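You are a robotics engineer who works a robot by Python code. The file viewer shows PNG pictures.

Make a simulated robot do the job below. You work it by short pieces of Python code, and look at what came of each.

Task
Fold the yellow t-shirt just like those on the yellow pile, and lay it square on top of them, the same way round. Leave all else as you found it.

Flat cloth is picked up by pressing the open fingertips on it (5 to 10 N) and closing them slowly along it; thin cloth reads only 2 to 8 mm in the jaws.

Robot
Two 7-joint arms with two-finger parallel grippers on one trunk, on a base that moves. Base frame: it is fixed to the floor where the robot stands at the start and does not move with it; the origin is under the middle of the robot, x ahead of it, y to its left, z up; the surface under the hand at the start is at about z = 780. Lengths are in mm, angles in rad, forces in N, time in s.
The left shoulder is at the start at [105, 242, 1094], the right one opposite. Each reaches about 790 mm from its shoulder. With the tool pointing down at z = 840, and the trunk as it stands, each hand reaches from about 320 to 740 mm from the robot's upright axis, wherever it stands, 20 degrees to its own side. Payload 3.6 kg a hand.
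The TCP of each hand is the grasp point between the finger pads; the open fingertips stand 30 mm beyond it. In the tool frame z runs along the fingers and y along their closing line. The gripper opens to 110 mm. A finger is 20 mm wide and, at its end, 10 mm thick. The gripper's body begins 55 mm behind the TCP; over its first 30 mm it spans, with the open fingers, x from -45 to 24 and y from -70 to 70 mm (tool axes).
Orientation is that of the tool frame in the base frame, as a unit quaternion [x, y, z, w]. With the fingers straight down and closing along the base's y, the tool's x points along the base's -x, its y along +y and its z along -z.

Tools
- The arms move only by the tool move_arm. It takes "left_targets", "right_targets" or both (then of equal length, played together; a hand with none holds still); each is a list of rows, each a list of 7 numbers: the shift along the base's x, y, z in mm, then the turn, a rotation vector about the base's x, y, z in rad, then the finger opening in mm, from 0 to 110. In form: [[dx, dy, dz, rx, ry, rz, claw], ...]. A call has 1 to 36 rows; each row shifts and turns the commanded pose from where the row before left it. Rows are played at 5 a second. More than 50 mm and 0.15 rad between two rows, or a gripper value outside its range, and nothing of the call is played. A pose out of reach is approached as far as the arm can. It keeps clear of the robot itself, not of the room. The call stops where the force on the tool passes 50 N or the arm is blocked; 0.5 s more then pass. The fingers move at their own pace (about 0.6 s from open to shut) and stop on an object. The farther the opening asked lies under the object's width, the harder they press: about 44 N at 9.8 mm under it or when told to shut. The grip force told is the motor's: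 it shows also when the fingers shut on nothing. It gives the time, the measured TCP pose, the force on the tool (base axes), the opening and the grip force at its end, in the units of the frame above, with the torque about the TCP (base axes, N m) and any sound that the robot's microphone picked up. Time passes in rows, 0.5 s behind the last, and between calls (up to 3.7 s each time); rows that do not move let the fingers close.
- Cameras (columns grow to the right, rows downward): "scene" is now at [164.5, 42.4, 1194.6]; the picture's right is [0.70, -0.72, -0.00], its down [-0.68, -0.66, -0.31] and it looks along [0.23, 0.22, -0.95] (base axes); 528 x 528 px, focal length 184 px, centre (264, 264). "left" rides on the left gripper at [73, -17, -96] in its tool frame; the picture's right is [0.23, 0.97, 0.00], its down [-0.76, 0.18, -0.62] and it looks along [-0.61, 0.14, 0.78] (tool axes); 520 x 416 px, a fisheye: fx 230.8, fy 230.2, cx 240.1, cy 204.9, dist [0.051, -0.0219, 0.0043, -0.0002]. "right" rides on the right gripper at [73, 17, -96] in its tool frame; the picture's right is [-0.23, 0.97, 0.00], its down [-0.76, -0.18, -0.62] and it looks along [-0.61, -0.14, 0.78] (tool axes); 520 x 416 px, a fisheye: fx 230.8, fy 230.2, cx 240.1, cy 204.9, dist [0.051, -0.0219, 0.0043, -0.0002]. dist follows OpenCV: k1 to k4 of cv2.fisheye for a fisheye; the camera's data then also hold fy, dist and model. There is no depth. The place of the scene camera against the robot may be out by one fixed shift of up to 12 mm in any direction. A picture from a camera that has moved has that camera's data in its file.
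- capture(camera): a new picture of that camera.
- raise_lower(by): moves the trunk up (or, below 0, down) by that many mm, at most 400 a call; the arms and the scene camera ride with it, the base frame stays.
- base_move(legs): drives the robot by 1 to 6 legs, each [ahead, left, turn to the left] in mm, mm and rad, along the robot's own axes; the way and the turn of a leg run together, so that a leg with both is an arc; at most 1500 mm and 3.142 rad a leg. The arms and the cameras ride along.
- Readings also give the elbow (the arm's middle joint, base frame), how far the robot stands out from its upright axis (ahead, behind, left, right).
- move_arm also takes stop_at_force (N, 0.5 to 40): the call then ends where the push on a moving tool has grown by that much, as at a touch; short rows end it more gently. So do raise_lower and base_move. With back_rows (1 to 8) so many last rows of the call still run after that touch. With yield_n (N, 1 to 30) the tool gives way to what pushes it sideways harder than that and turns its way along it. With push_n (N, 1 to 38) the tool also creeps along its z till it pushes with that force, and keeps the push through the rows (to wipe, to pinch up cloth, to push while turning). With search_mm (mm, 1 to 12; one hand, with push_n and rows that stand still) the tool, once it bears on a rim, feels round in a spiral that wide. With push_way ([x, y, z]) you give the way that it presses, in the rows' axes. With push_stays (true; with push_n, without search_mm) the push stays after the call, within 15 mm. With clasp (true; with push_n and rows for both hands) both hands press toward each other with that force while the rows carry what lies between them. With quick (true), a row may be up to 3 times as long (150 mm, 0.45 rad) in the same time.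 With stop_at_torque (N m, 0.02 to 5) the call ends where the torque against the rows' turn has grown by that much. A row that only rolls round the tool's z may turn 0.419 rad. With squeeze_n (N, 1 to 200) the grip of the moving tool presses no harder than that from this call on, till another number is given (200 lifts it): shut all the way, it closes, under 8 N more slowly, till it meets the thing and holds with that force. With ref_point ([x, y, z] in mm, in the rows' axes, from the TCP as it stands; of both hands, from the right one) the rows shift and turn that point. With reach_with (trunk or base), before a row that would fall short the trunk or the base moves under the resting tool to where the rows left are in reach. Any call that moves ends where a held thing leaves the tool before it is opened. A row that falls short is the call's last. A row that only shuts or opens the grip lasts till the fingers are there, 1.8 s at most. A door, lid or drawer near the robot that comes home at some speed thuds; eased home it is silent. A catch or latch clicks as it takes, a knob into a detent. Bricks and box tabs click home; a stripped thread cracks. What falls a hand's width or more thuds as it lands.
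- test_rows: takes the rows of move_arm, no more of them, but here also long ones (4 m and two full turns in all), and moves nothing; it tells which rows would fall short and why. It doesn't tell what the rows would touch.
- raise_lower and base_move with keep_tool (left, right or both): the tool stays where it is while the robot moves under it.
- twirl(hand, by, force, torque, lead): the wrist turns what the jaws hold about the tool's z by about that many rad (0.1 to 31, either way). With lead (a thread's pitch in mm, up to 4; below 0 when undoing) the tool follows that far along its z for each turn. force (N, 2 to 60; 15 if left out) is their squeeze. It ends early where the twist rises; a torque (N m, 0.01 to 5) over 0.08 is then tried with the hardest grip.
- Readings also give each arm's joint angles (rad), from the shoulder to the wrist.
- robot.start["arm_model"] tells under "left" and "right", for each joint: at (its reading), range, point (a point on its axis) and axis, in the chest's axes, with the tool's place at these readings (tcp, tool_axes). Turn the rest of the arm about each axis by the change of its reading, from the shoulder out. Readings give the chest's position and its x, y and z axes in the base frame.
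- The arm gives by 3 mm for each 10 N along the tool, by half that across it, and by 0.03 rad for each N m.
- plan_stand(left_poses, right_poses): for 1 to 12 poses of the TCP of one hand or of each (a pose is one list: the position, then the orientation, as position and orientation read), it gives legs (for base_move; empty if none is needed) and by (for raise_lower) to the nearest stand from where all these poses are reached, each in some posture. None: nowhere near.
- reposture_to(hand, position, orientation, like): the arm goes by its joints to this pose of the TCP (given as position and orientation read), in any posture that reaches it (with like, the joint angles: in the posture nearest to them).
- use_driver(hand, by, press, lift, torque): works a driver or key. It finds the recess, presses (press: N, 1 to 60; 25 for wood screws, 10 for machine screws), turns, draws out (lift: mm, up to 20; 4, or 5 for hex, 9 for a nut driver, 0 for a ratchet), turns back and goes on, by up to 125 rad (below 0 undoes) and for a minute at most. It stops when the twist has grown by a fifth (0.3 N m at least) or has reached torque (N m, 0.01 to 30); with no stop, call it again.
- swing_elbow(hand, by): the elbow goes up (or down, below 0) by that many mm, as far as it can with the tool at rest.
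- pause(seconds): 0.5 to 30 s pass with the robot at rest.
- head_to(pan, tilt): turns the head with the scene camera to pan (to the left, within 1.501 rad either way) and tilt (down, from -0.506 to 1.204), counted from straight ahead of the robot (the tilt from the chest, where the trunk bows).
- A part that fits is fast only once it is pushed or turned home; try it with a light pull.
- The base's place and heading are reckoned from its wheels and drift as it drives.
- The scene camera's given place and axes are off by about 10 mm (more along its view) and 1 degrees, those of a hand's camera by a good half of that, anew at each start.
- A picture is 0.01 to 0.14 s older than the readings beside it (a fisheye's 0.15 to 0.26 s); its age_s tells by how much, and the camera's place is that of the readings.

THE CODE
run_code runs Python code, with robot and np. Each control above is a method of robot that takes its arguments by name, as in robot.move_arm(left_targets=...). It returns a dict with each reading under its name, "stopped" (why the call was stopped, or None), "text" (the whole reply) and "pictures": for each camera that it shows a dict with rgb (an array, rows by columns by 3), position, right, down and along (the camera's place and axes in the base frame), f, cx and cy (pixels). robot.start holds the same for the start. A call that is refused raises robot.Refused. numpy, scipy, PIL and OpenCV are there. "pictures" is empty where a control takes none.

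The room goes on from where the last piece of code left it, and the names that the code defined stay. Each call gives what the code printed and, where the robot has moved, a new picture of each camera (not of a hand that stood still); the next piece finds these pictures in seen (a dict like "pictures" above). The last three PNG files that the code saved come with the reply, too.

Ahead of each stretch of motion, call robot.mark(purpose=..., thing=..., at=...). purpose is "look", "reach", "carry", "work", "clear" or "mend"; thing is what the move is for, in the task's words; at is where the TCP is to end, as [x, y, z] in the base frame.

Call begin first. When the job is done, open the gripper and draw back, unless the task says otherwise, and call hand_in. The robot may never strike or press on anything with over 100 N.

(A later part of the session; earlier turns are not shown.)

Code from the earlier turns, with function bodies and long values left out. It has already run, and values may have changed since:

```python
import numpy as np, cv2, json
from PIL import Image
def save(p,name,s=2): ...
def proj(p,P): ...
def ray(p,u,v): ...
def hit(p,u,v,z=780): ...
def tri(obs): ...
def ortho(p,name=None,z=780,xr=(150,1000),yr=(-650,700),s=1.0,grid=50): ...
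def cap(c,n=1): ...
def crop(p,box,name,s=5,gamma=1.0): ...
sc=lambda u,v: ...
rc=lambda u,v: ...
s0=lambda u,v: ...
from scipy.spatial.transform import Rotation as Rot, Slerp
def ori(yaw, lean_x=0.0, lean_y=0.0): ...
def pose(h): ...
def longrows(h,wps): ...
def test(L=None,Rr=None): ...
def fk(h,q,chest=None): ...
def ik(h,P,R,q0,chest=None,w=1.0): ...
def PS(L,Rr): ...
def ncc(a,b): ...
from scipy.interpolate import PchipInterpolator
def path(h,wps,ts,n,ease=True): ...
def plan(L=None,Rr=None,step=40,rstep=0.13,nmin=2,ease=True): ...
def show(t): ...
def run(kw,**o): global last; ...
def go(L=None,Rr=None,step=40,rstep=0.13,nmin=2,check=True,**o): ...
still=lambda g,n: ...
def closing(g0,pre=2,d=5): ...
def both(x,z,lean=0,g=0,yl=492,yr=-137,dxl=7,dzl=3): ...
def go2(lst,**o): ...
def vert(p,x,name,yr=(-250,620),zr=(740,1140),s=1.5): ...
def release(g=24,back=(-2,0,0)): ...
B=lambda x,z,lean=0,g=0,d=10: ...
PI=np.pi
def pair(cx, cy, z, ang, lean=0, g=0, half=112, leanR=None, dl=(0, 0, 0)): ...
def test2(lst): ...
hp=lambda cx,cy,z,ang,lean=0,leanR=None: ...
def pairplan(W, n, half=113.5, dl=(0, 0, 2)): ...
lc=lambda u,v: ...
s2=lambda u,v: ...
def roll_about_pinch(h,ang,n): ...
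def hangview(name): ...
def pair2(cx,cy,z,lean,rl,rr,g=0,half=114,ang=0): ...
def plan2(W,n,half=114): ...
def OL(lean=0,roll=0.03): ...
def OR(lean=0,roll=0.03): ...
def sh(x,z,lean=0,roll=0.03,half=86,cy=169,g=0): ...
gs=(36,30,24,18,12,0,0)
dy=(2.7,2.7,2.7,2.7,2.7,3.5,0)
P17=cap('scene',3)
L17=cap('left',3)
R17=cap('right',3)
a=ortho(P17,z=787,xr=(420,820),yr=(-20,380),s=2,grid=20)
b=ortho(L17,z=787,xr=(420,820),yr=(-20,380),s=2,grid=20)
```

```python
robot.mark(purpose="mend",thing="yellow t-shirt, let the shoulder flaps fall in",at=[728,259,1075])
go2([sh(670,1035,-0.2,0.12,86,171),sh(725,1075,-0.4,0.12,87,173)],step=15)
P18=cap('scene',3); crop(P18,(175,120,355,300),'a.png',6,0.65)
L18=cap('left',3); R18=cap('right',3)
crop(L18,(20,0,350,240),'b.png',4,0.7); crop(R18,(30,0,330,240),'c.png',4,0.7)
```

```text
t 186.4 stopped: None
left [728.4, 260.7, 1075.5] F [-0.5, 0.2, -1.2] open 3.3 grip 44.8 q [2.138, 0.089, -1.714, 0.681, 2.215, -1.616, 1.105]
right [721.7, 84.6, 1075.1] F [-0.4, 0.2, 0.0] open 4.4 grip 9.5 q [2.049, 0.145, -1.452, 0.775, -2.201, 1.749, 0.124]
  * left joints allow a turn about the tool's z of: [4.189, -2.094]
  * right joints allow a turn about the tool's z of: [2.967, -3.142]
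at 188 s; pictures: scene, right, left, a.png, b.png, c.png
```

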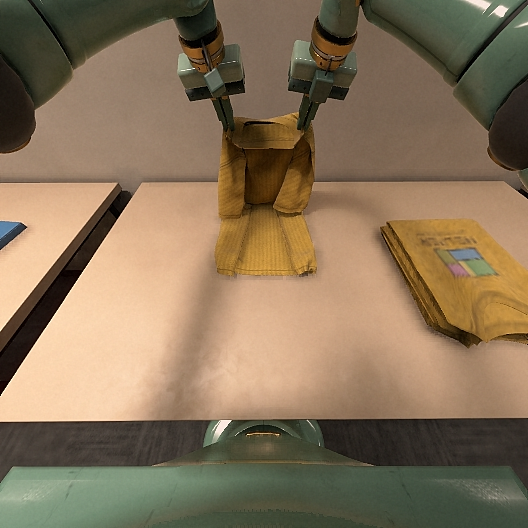

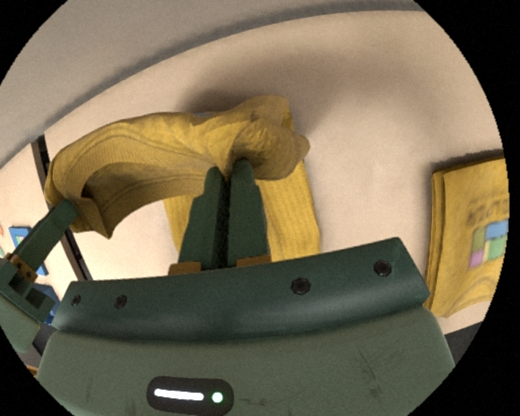

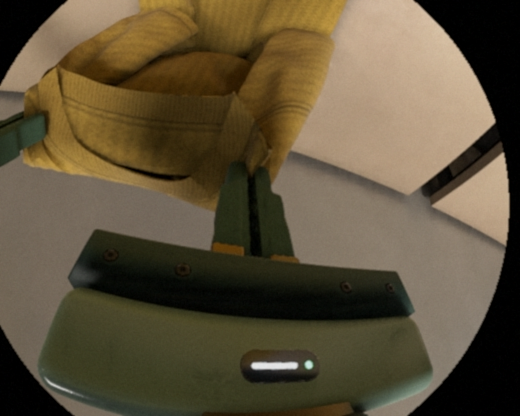

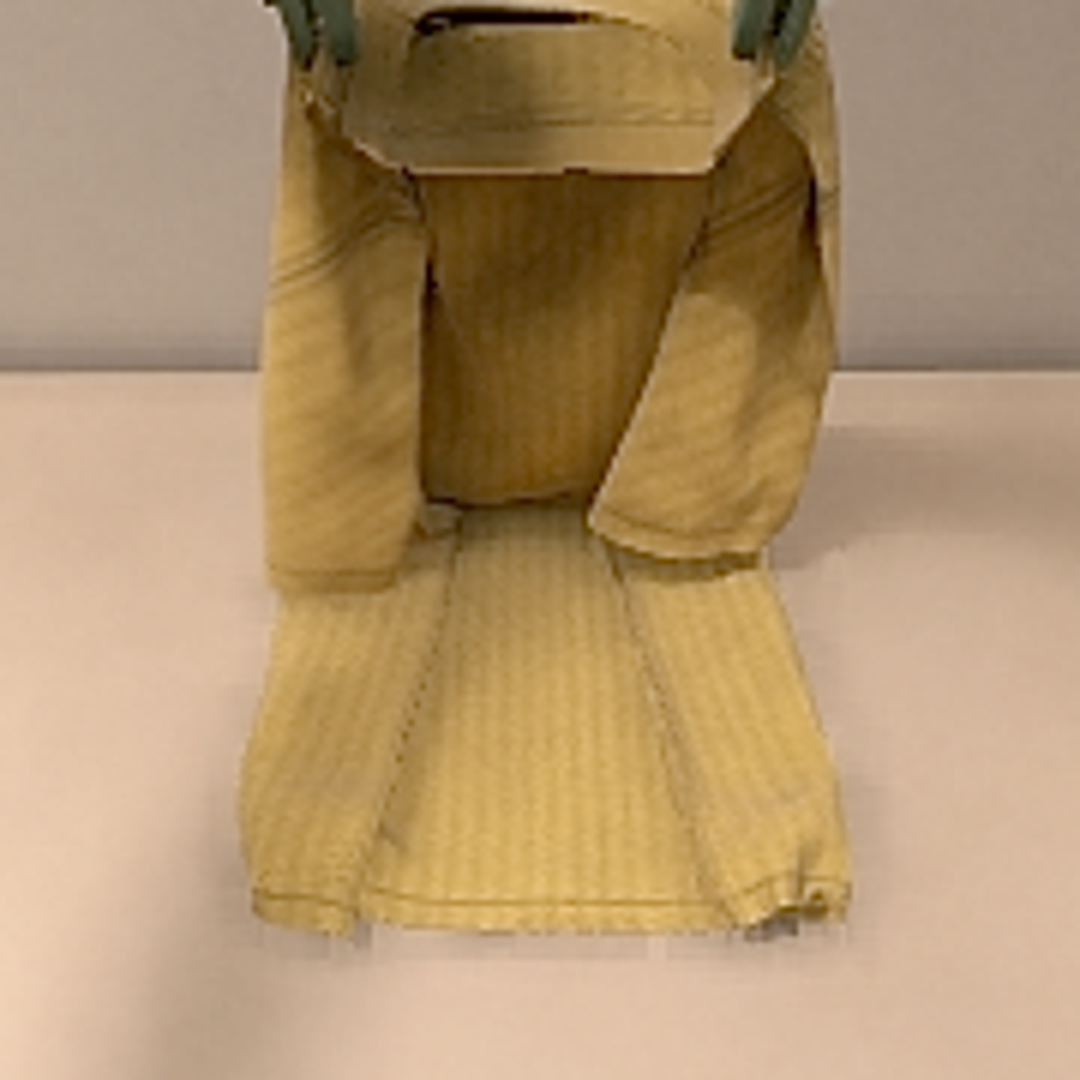

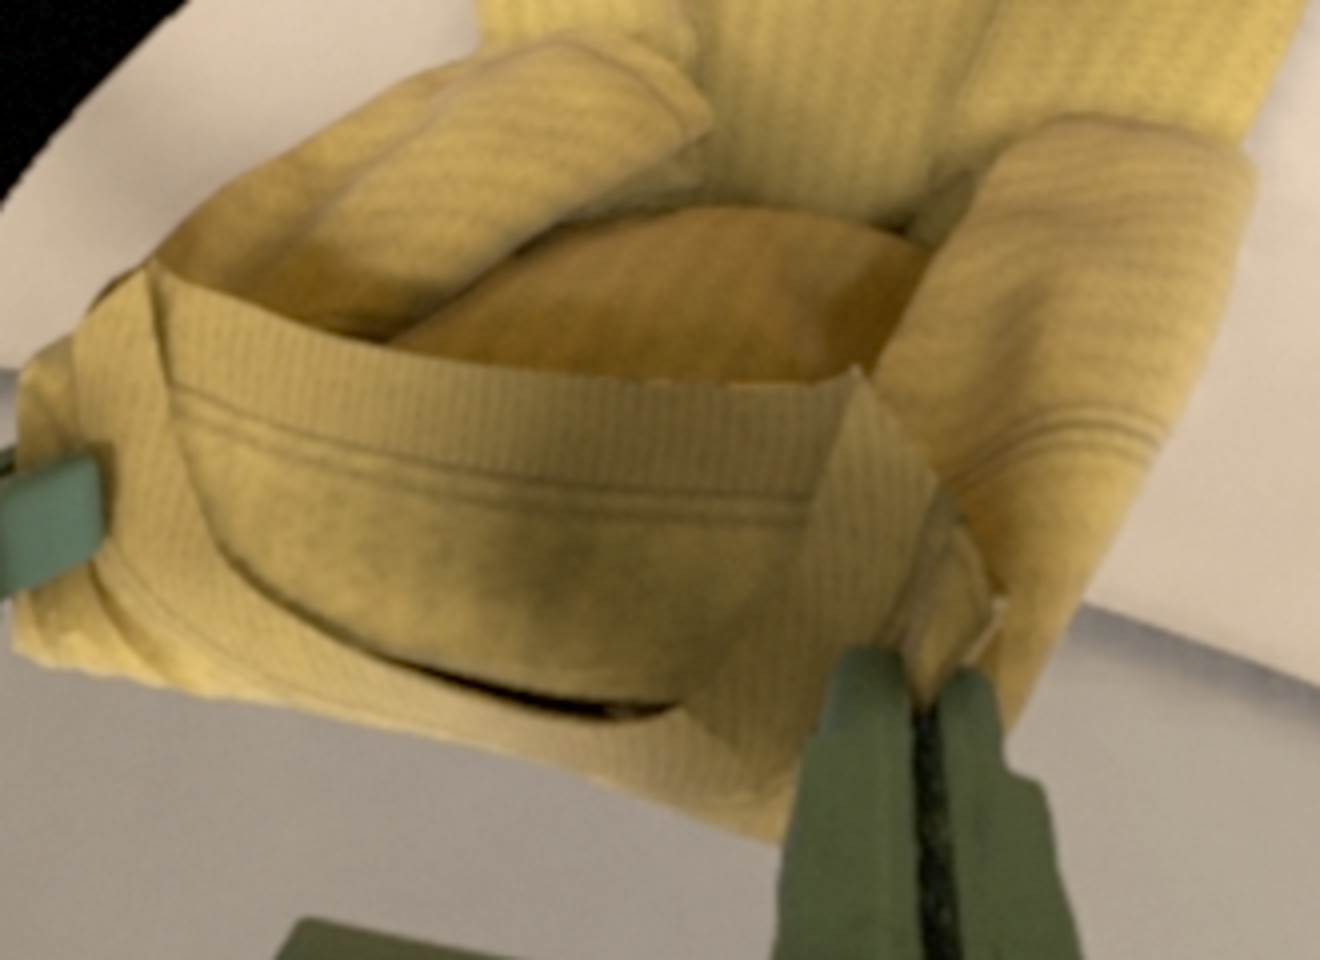

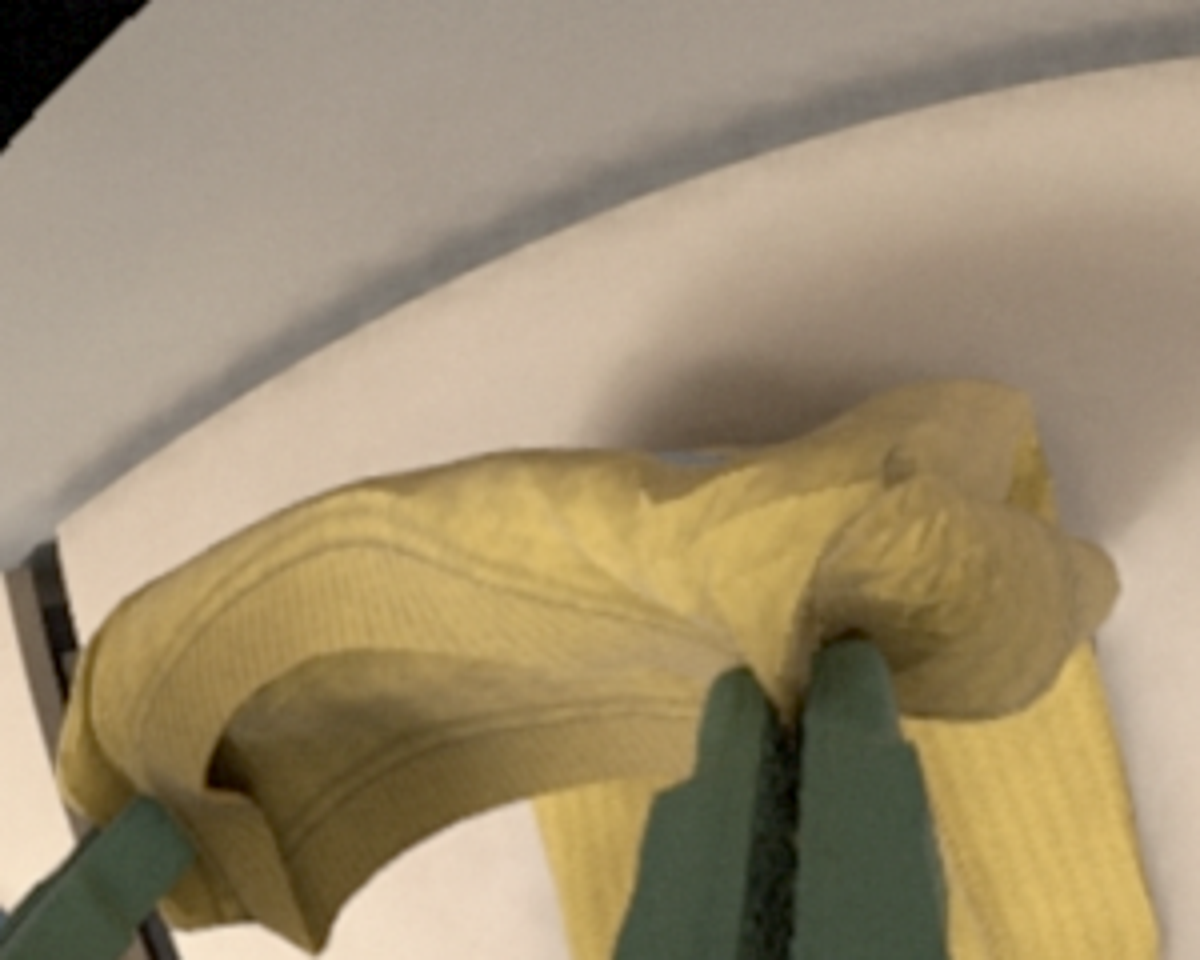

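```python
print('left sleeve end',tri([(L18,333.2,40.7),(P18,219.2,216.2)]))
print('right sleeve tip',tri([(L18,197.5,29.5),(P18,272.8,205.3)]))
a=ortho(P18,z=787,xr=(440,900),yr=(-20,380),s=2,grid=20); b=ortho(R18,z=787,xr=(440,900),yr=(-20,380),s=2,grid=20)
Image.fromarray(np.hstack([a,b])).save('a.png')
vert(P18,715,'b.png',yr=(0,350),zr=(760,1110),s=2.5)
print(test2([sh(770,1095,-0.7,0.12,87,173)]))
print(test2([sh(760,1090,-0.6,0.12,87,173)]))
```

```text
left sleeve end (array([712.30389222, 330.56795549, 796.31316646]), [0.16951776872622745, 0.17138485142615992])
right sleeve tip (array([752.13748122, 146.19516796, 810.84488786]), [0.26357986545396106, 0.2639021362898974])
every row is in reach
every row is in reach
at 188 s; pictures: scene, a.png, b.png
```

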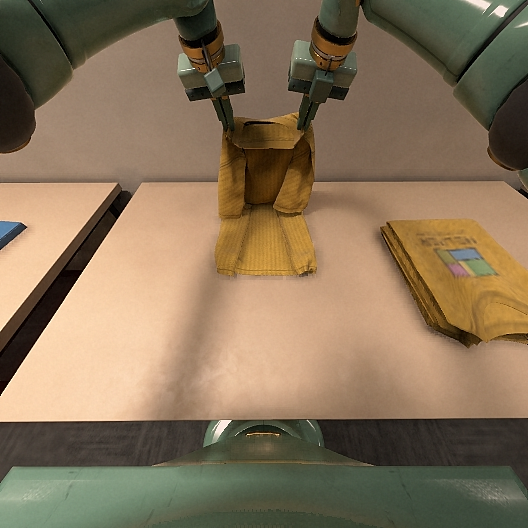

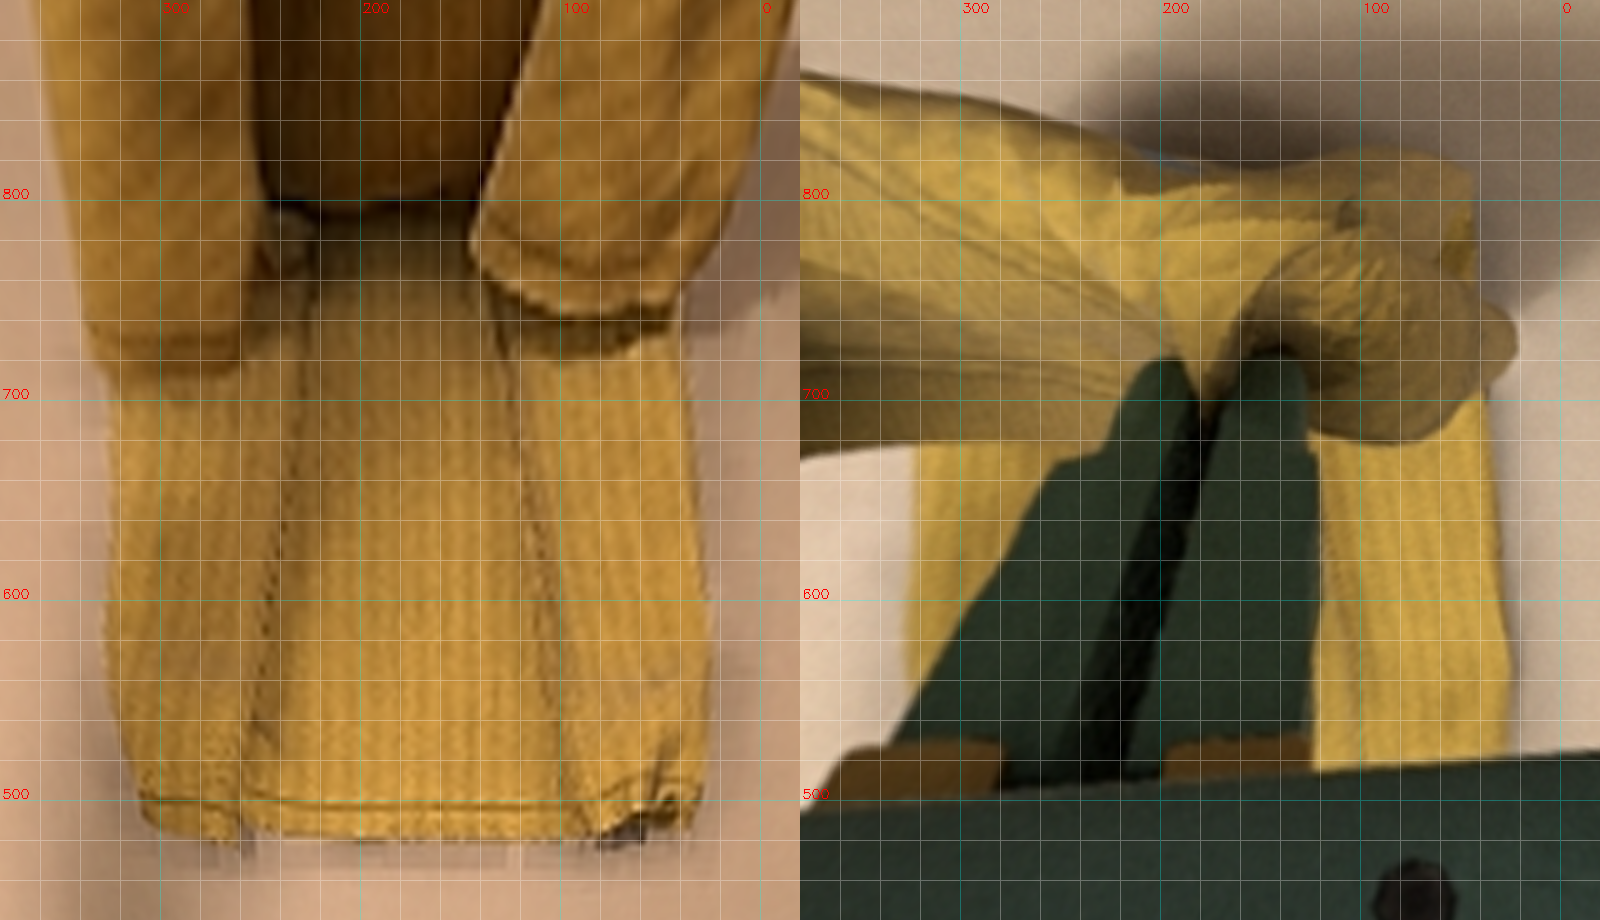

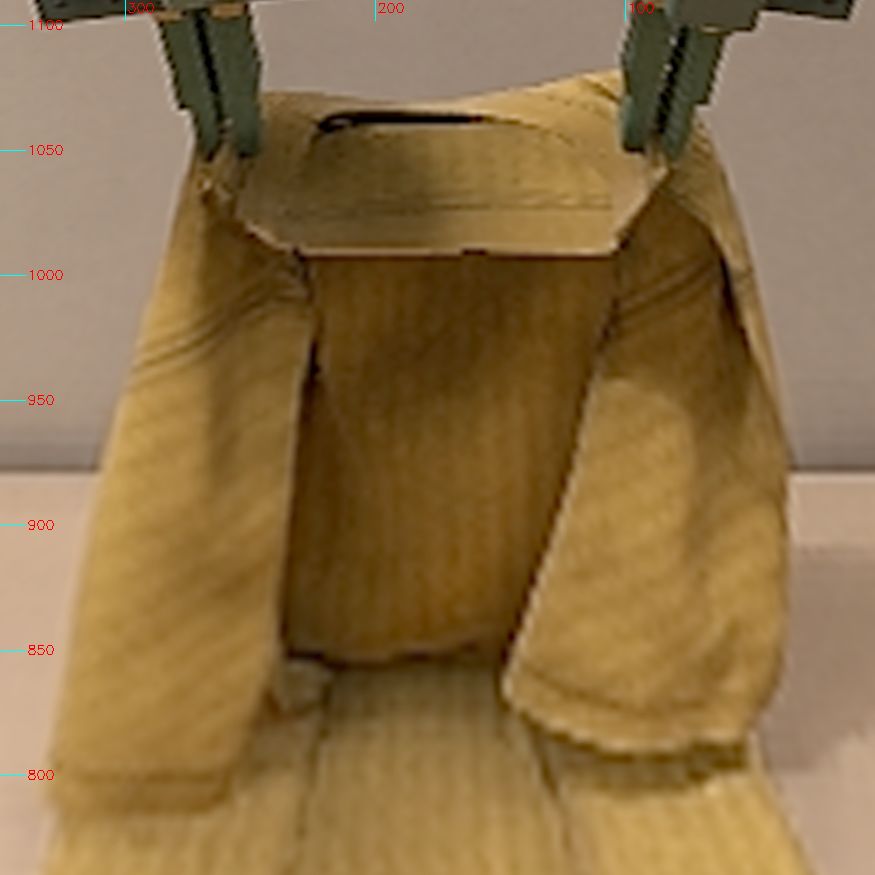

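```python
robot.mark(purpose="mend",thing="yellow t-shirt, let the sleeves hang free",at=[768,258,1100])
go2([sh(765,1100,-0.68,0.12,87,171)],step=12,rstep=0.06)
P19=cap('scene',3); vert(P19,750,'a.png',yr=(0,350),zr=(740,1130),s=2.5)
L19=cap('left',3); R19=cap('right',3)
crop(L19,(20,0,350,240),'b.png',4,0.7); crop(R19,(30,0,330,260),'c.png',4,0.7)
```

```text
t 189.2 stopped: None
left [768.3, 257.1, 1101.5] F [-0.7, -0.5, -1.3] open 3.3 grip 44.1 q [2.18, 0.094, -1.812, 0.731, 1.997, -1.295, 1.084]
right [761.5, 84.7, 1099.6] F [-0.2, 0.1, 0.1] open 4.4 grip 9.9 q [2.033, 0.159, -1.417, 0.829, -2.323, 1.499, 0.305]
  * left joints allow a turn about the tool's z of: [4.014, -2.094]
  * right joints allow a turn about the tool's z of: [2.793, -3.316]
at 190 s; pictures: scene, right, left, a.png, b.png, c.png
```

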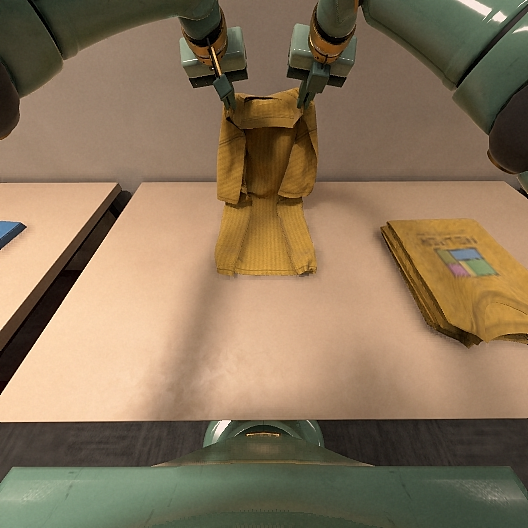

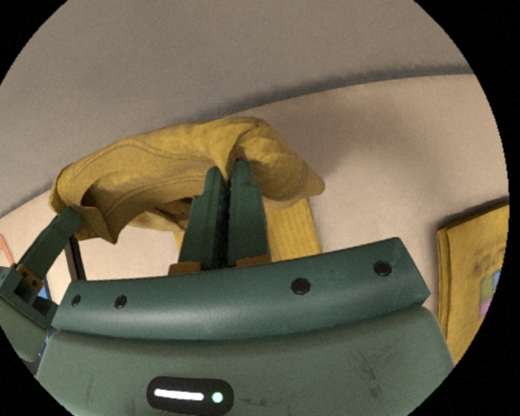

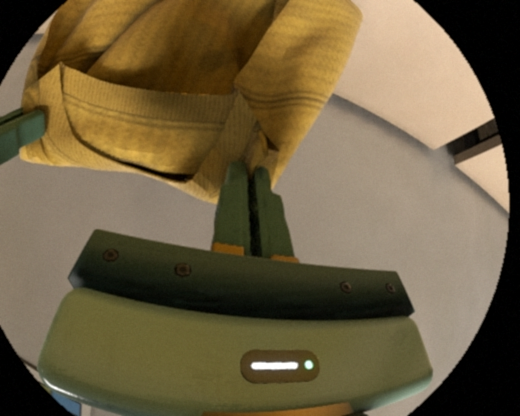

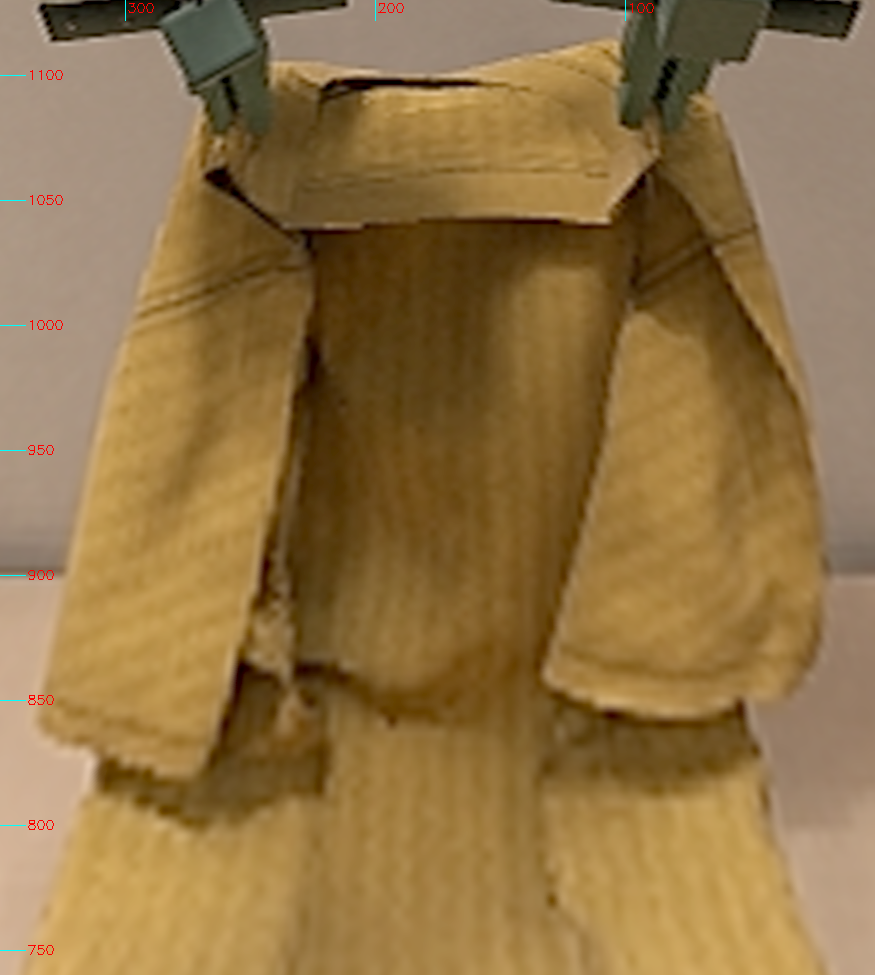

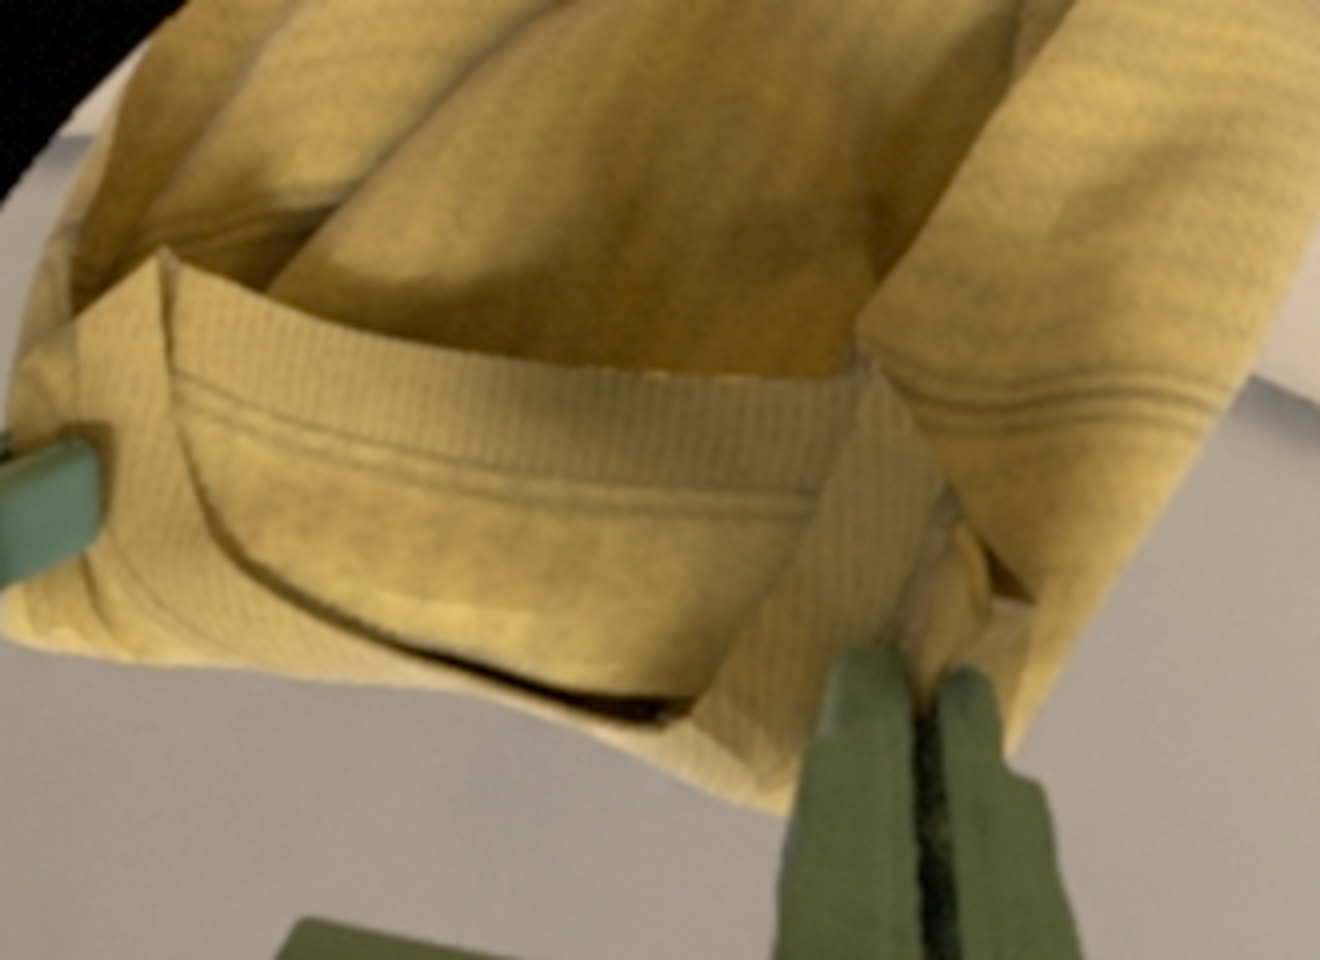

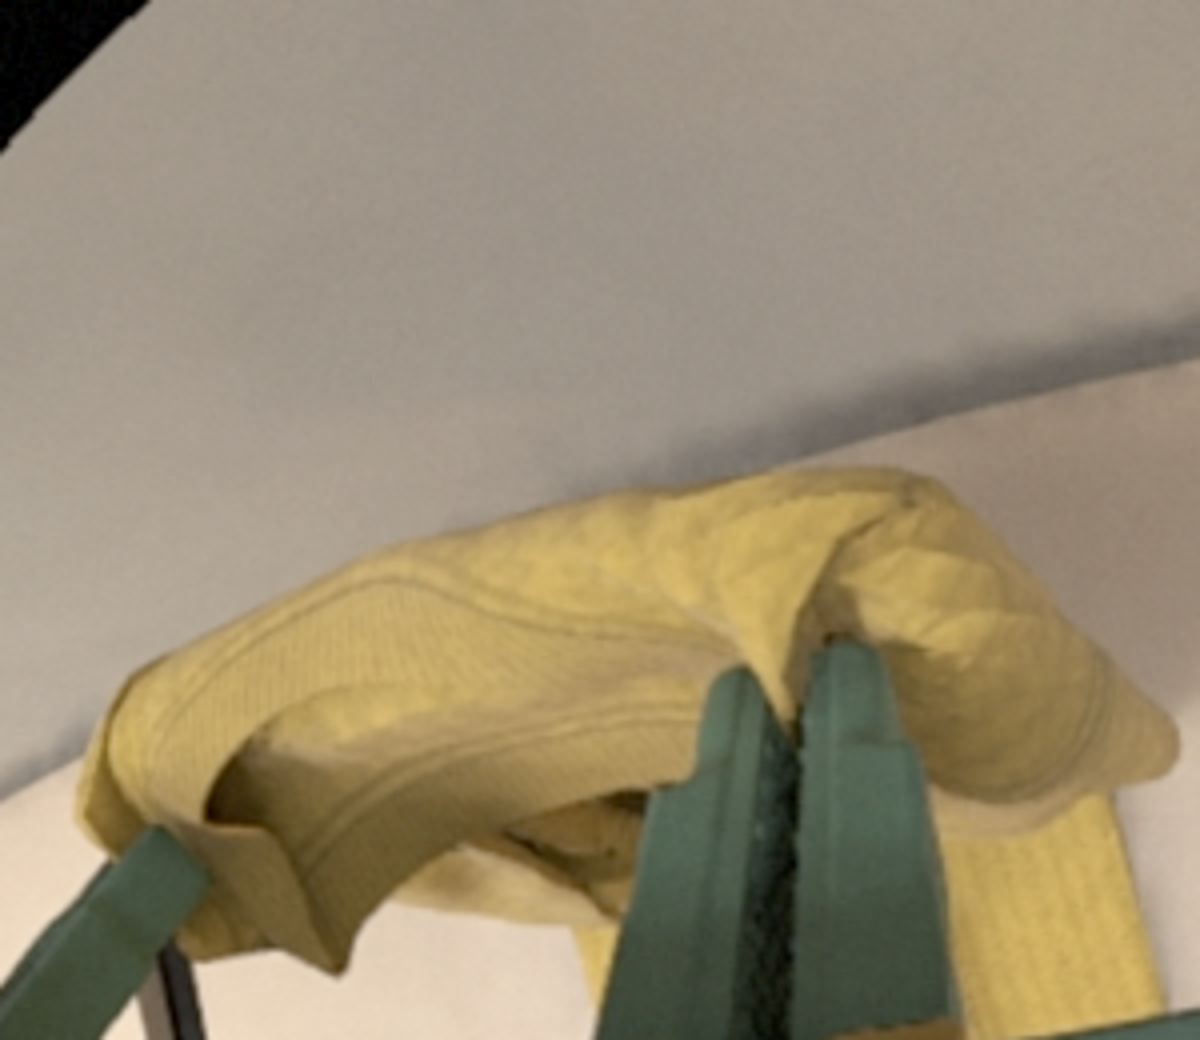

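```python
def tp(x,z,lean,roll,half,cy=171,g=0,dx=3.5):
    # x,z,half: place of the fingertips' middle (30 mm beyond the TCP)
    out=[]
    for s,yaw in ((1,0),(-1,-PI)):
        Q=Rot.from_rotvec([0,lean,0])*Rot.from_rotvec([-s*roll,0,0])*ori(yaw)
        c=np.array([x+s*dx,cy+s*half,z+(1 if s>0 else 0)],float); out.append((c-Q.apply([0,0,30]),Q,g))
    return out
for h in ('left','right'):
    p,R=pose(h); print((p+R.apply([0,0,30])).round(1))
robot.mark(purpose="mend",thing="yellow t-shirt, sleeves inward",at=[768,233,1100])
go2([tp(783,1078,-0.68,0.5,48,171)],step=8,rstep=0.06)
P20=cap('scene',3); vert(P20,750,'a.png',yr=(0,350),zr=(740,1130),s=2.5)
```

```text
[ 787.2  254.2 1078.4]
[ 780.4   87.4 1076.4]
t 193.0 stopped: None
left [770.6, 233.8, 1098.8] F [-1.1, 0.2, -1.0] open 3.3 grip 44.7 q [2.047, 0.185, -1.553, 0.721, 2.131, -1.143, 0.66]
right [762.0, 108.6, 1099.1] F [0.2, -0.1, -0.2] open 4.4 grip 9.6 q [1.908, 0.222, -1.178, 0.827, -2.056, 1.323, 0.028]
  * left joints allow a turn about the tool's z of: [3.665, -2.618]
  * right joints allow a turn about the tool's z of: [3.142, -2.967]
at 194 s; pictures: scene, right, left, a.png
```

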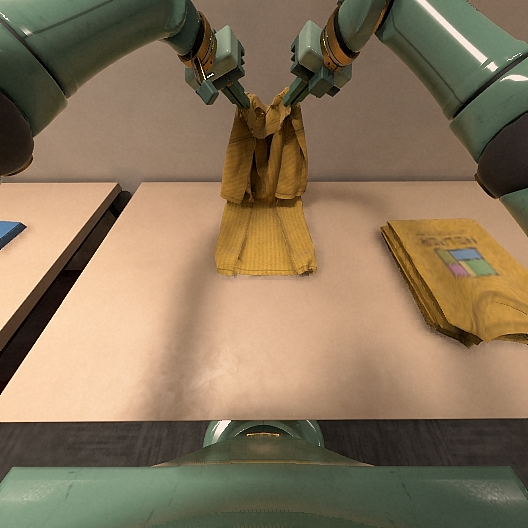

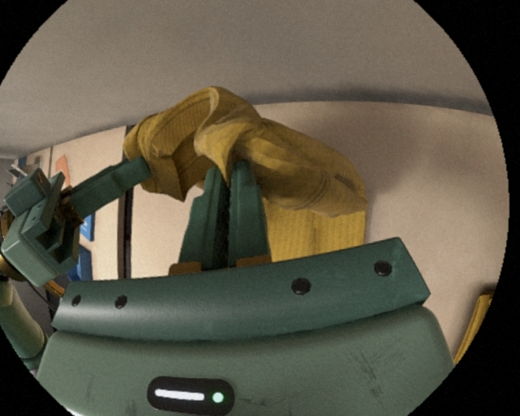

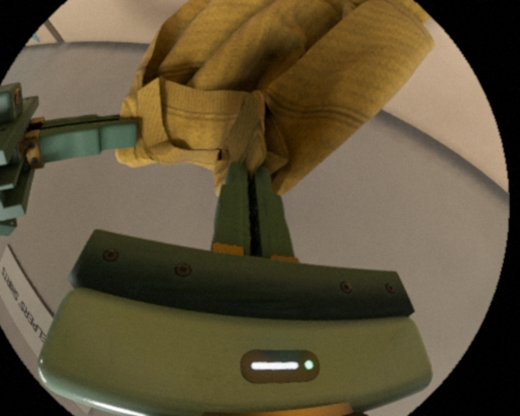

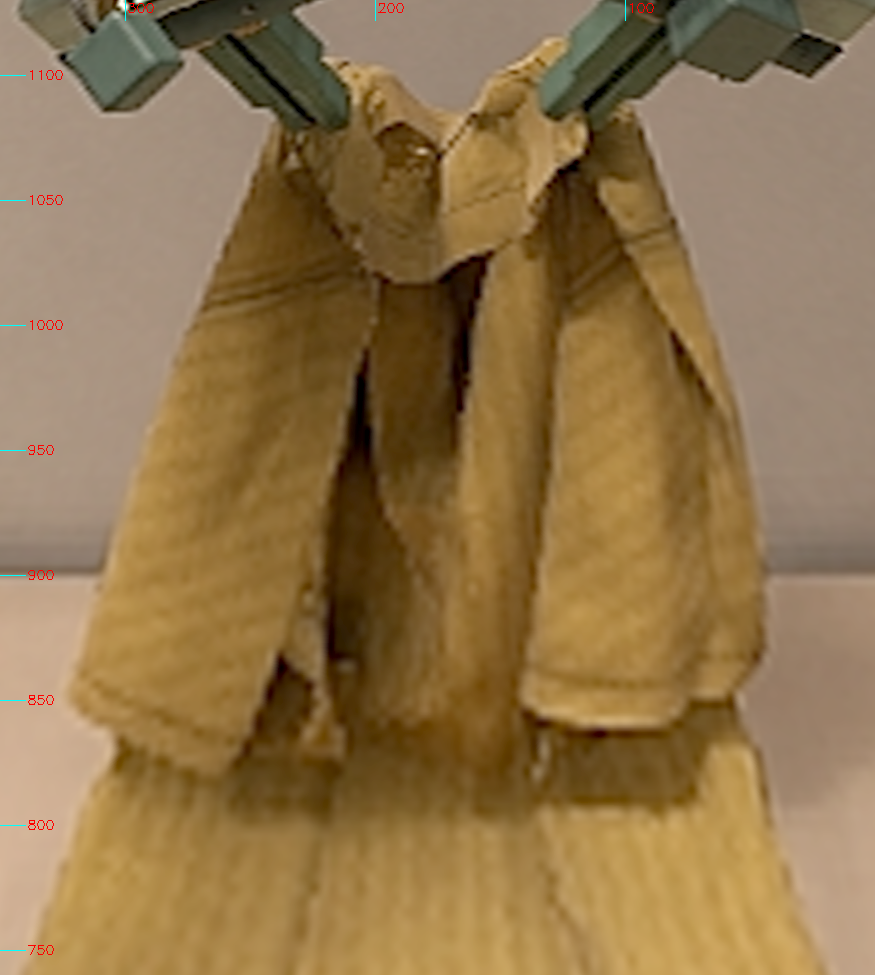

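```python
def tplan(W,n):
    W=np.array(W,float); d=np.linalg.norm(np.diff(W[:,[0,1,4,5]],axis=0),axis=1)
    ts=np.r_[0,np.cumsum(d)]/d.sum(); u=np.arange(1,n+1)/n; u=np.clip(0.5*u+0.5*(3*u**2-2*u**3),0,1)
    V=PchipInterpolator(ts,W)(u); pts=[tp(*v) for v in V]
    return dict(left_targets=longrows('left',[a for a,b in pts]),right_targets=longrows('right',[b for a,b in pts]))
kw=tplan([(783,1078,-0.68,0.5,48,171),(776,1045,-0.62,0.5,46,152),(756,1018,-0.55,0.5,46,180),(680,945,-0.35,0.4,60,176),(590,872,-0.15,0.2,77,170),(525,826,-0.03,0.08,84,168),(497,814,0,0.05,84,168)],34)
t=robot.test_rows(**kw)['text']; print(t)
if 'every row' in t:
    robot.mark(purpose="work",thing="yellow t-shirt, close the half fold",at=[500,253,845])
    run(kw)
    P21=cap('scene',3); ortho(P21,'a.png',z=800,xr=(380,880),yr=(-70,430),s=2,grid=20)
```

```text
every row is in reach
t 201.0 stopped: None
left [499.9, 253.4, 845.4] F [-0.1, -0.1, -0.2] open 3.3 grip 44.3 q [2.039, 0.382, -2.047, 1.763, 2.098, -1.3, 1.653]
right [493.2, 83.0, 844.0] F [0.1, -0.1, 0.4] open 4.1 grip 8.5 q [1.637, 0.524, -1.543, 1.813, -2.279, 1.81, 0.719]
  * left joints allow a turn about the tool's z of: [5.236, -1.745]
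  * right joints allow a turn about the tool's z of: [2.618, -3.84]
at 201 s; pictures: scene, right, left, a.png
```

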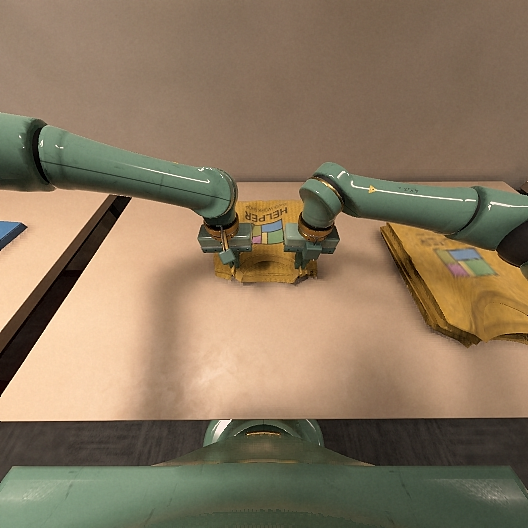

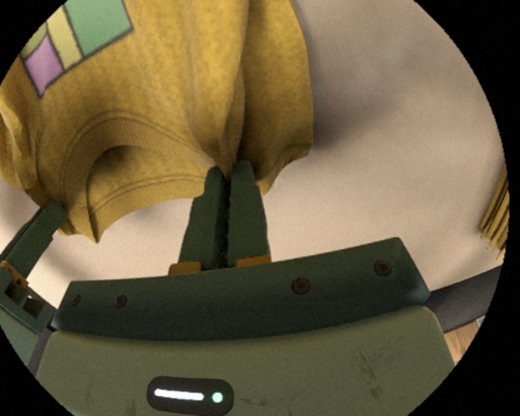

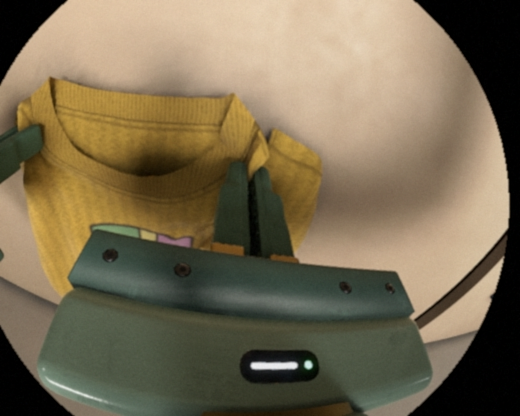

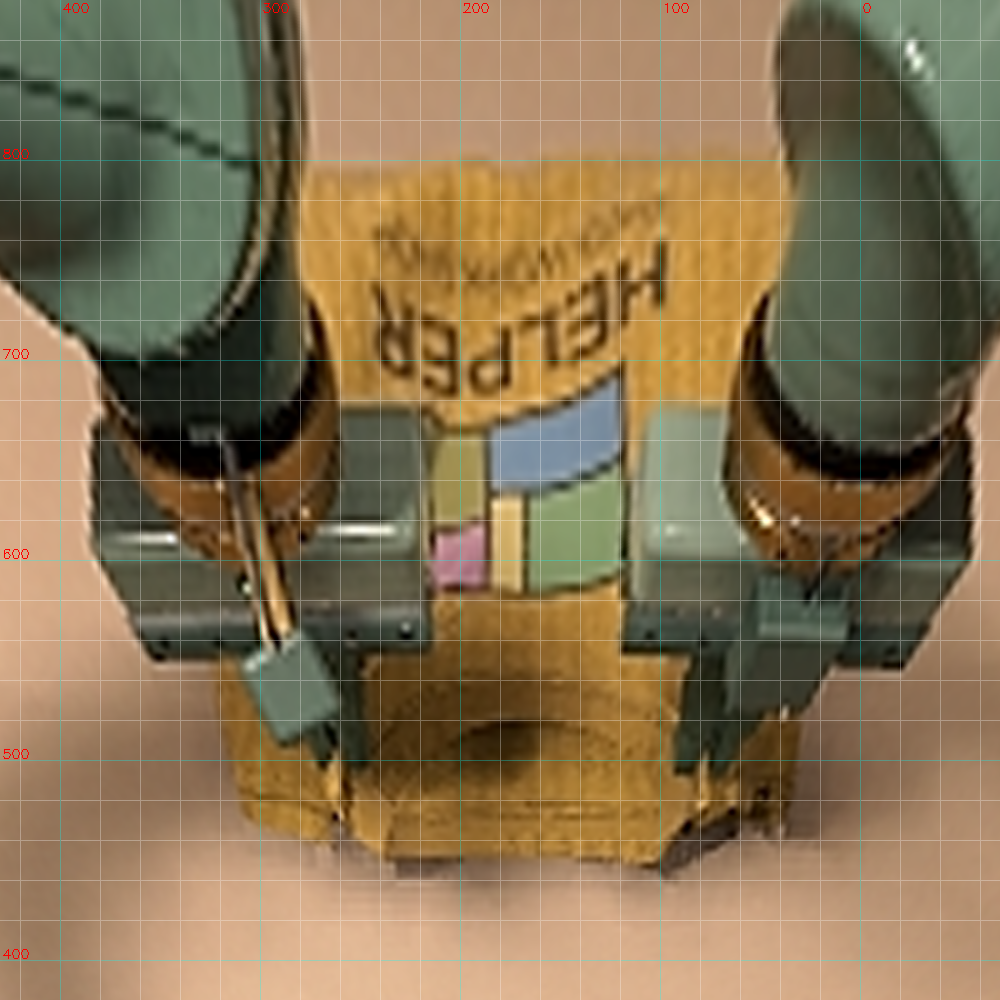

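```python
robot.mark(purpose="clear",thing="yellow t-shirt",at=[488,290,900])
def mir(rows): return dict(left_targets=rows,right_targets=[[r[0],-r[1],r[2],-r[3],r[4],-r[5],r[6]] for r in rows])
run(mir([[-6,0,-7,0,0,0,0],[-6,0,-8,0,0,0,0],[0,0,-4,0,0,0,0],[0,5,0,0,0,0,14],[0,6,0,0,0,0,26],[0,6,0,0,0,0,38],[0,6,0,0,0,0,50],[0,2,10,0,0,0,50],[0,6,25,0,0,0,50],[0,8,25,0,0,0,55],[0,8,15,0,0,0,60]]))
P22=cap('scene',3); L22=cap('left',3); R22=cap('right',3)
ortho(P22,'a.png',z=800,xr=(380,880),yr=(-70,430),s=2,grid=20)
a=ortho(L22,z=800,xr=(400,820),yr=(-20,380),s=2,grid=20); b=ortho(R22,z=800,xr=(400,820),yr=(-20,380),s=2,grid=20)
Image.fromarray(np.hstack([a,b])).save('b.png')
```

```text
t 203.8 stopped: None
left [488.1, 300.3, 901.5] F [-0.6, -0.1, -0.3] open 60.3 grip 0.1 q [2.199, 0.546, -2.058, 1.906, 2.213, -1.37, 1.613]
right [481.4, 35.4, 900.1] F [0.0, 0.2, 0.0] open 59.9 grip 0.0 q [1.747, 0.686, -1.503, 1.948, -2.197, 1.897, 0.648]
  * left joints allow a turn about the tool's z of: [5.411, -1.745]
  * right joints allow a turn about the tool's z of: [2.793, -3.84]
at 204 s; pictures: scene, right, left, a.png, b.png
```

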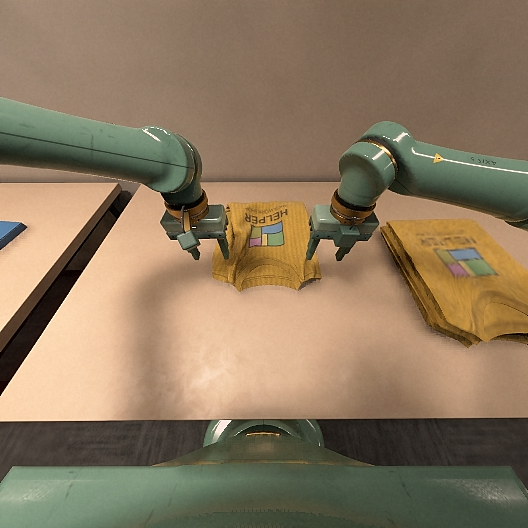

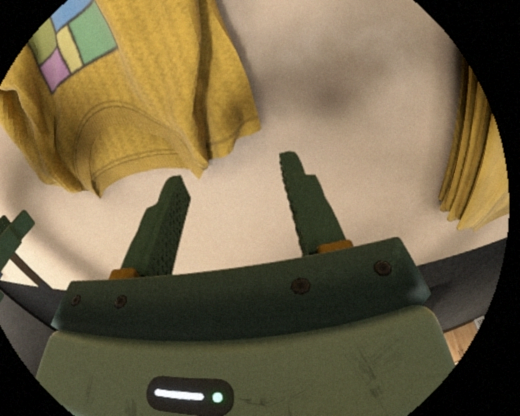

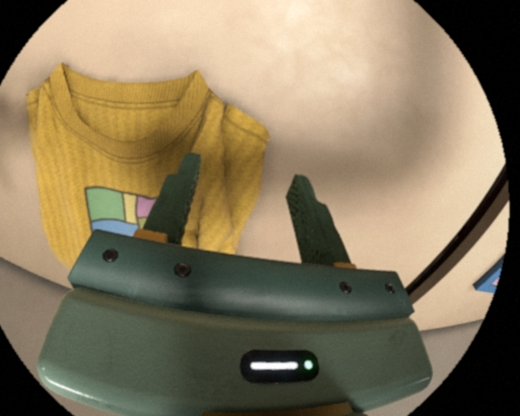

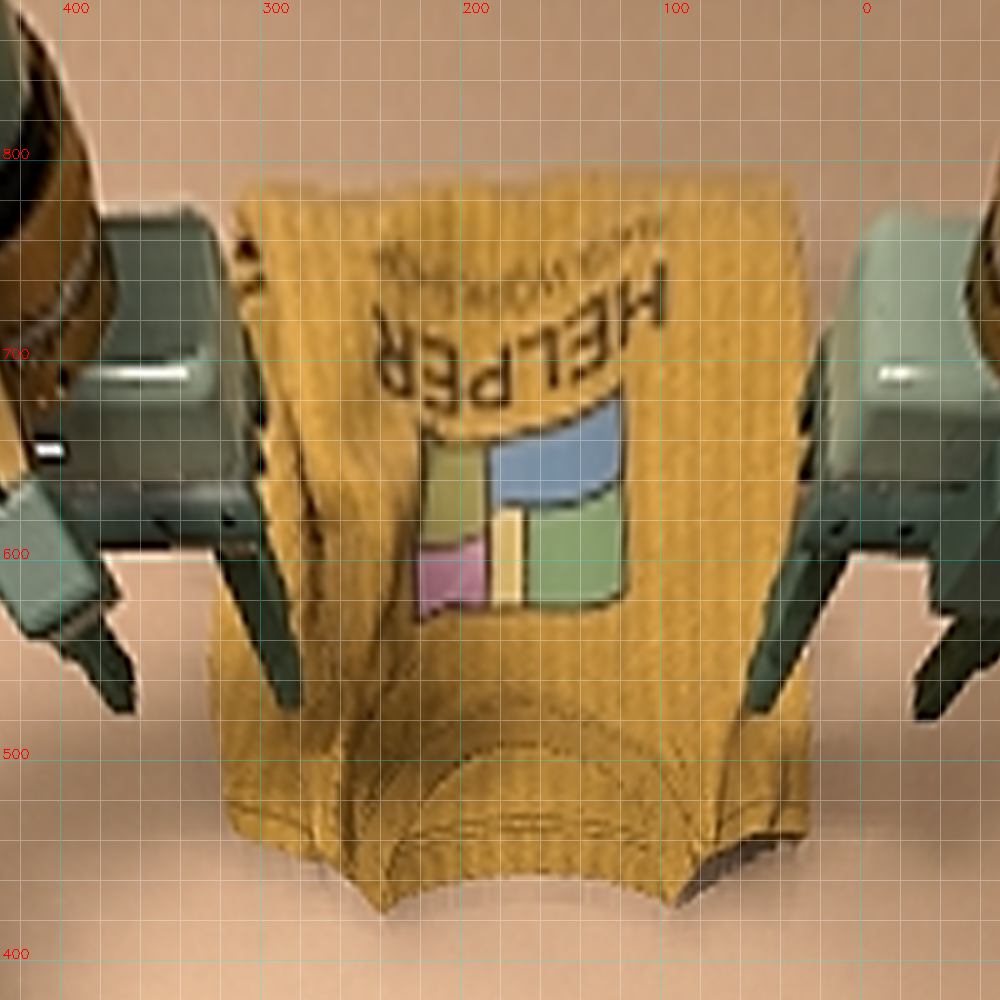

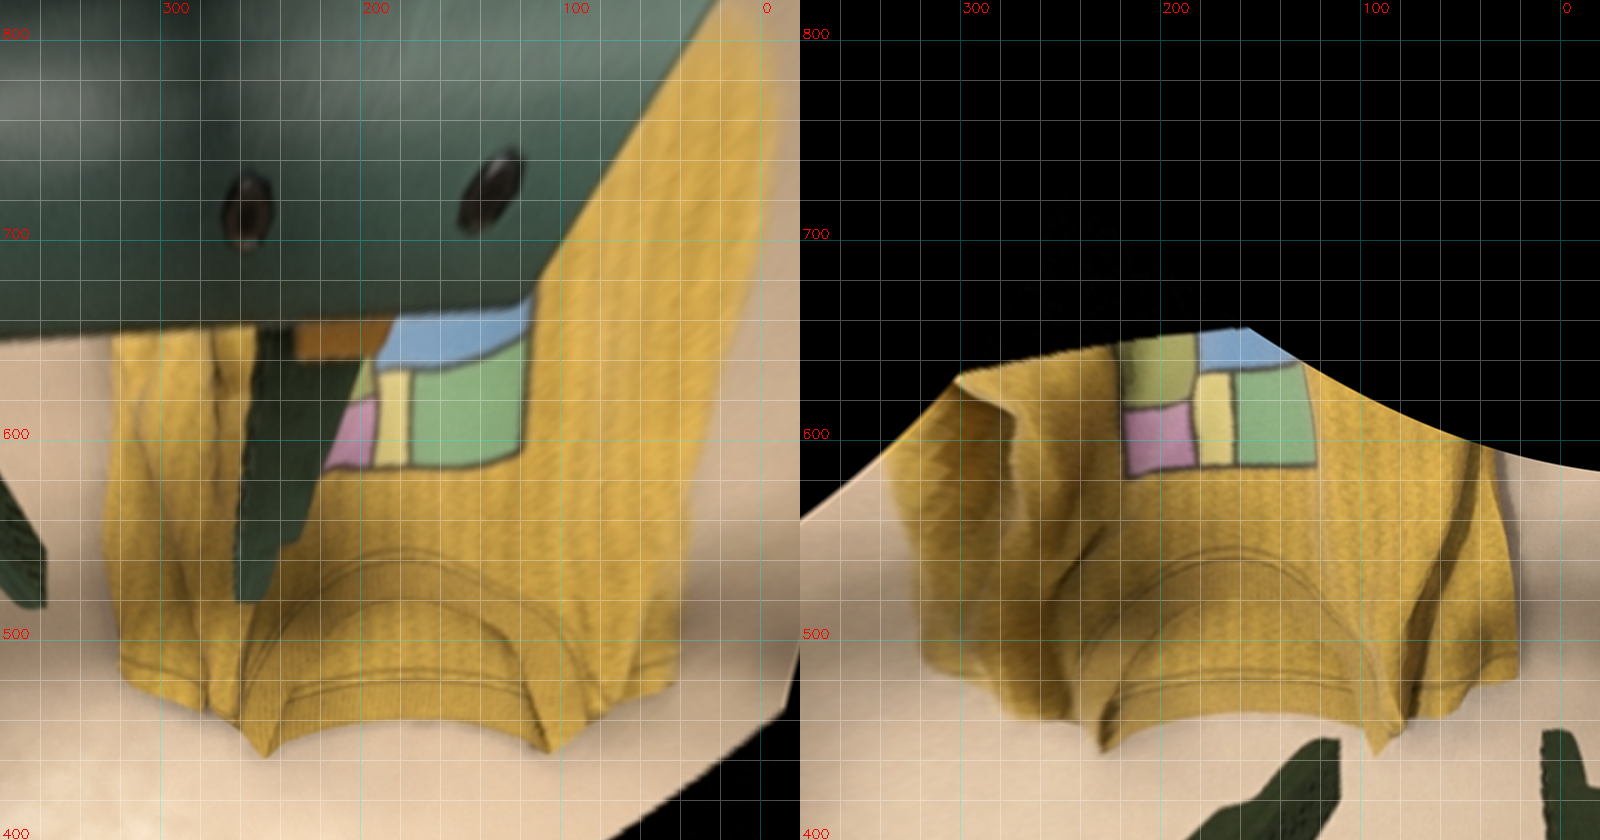

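```python
P22=cap('scene',5); L22=cap('left',4); R22=cap('right',4)
crop(P22,(195,190,335,300),'a.png',9,0.75); crop(L22,(10,50,290,270),'b.png',4.5,0.8); crop(R22,(0,0,290,220),'c.png',4.5,0.8)
```

```text
at 204 s; pictures: a.png, b.png, c.png
```

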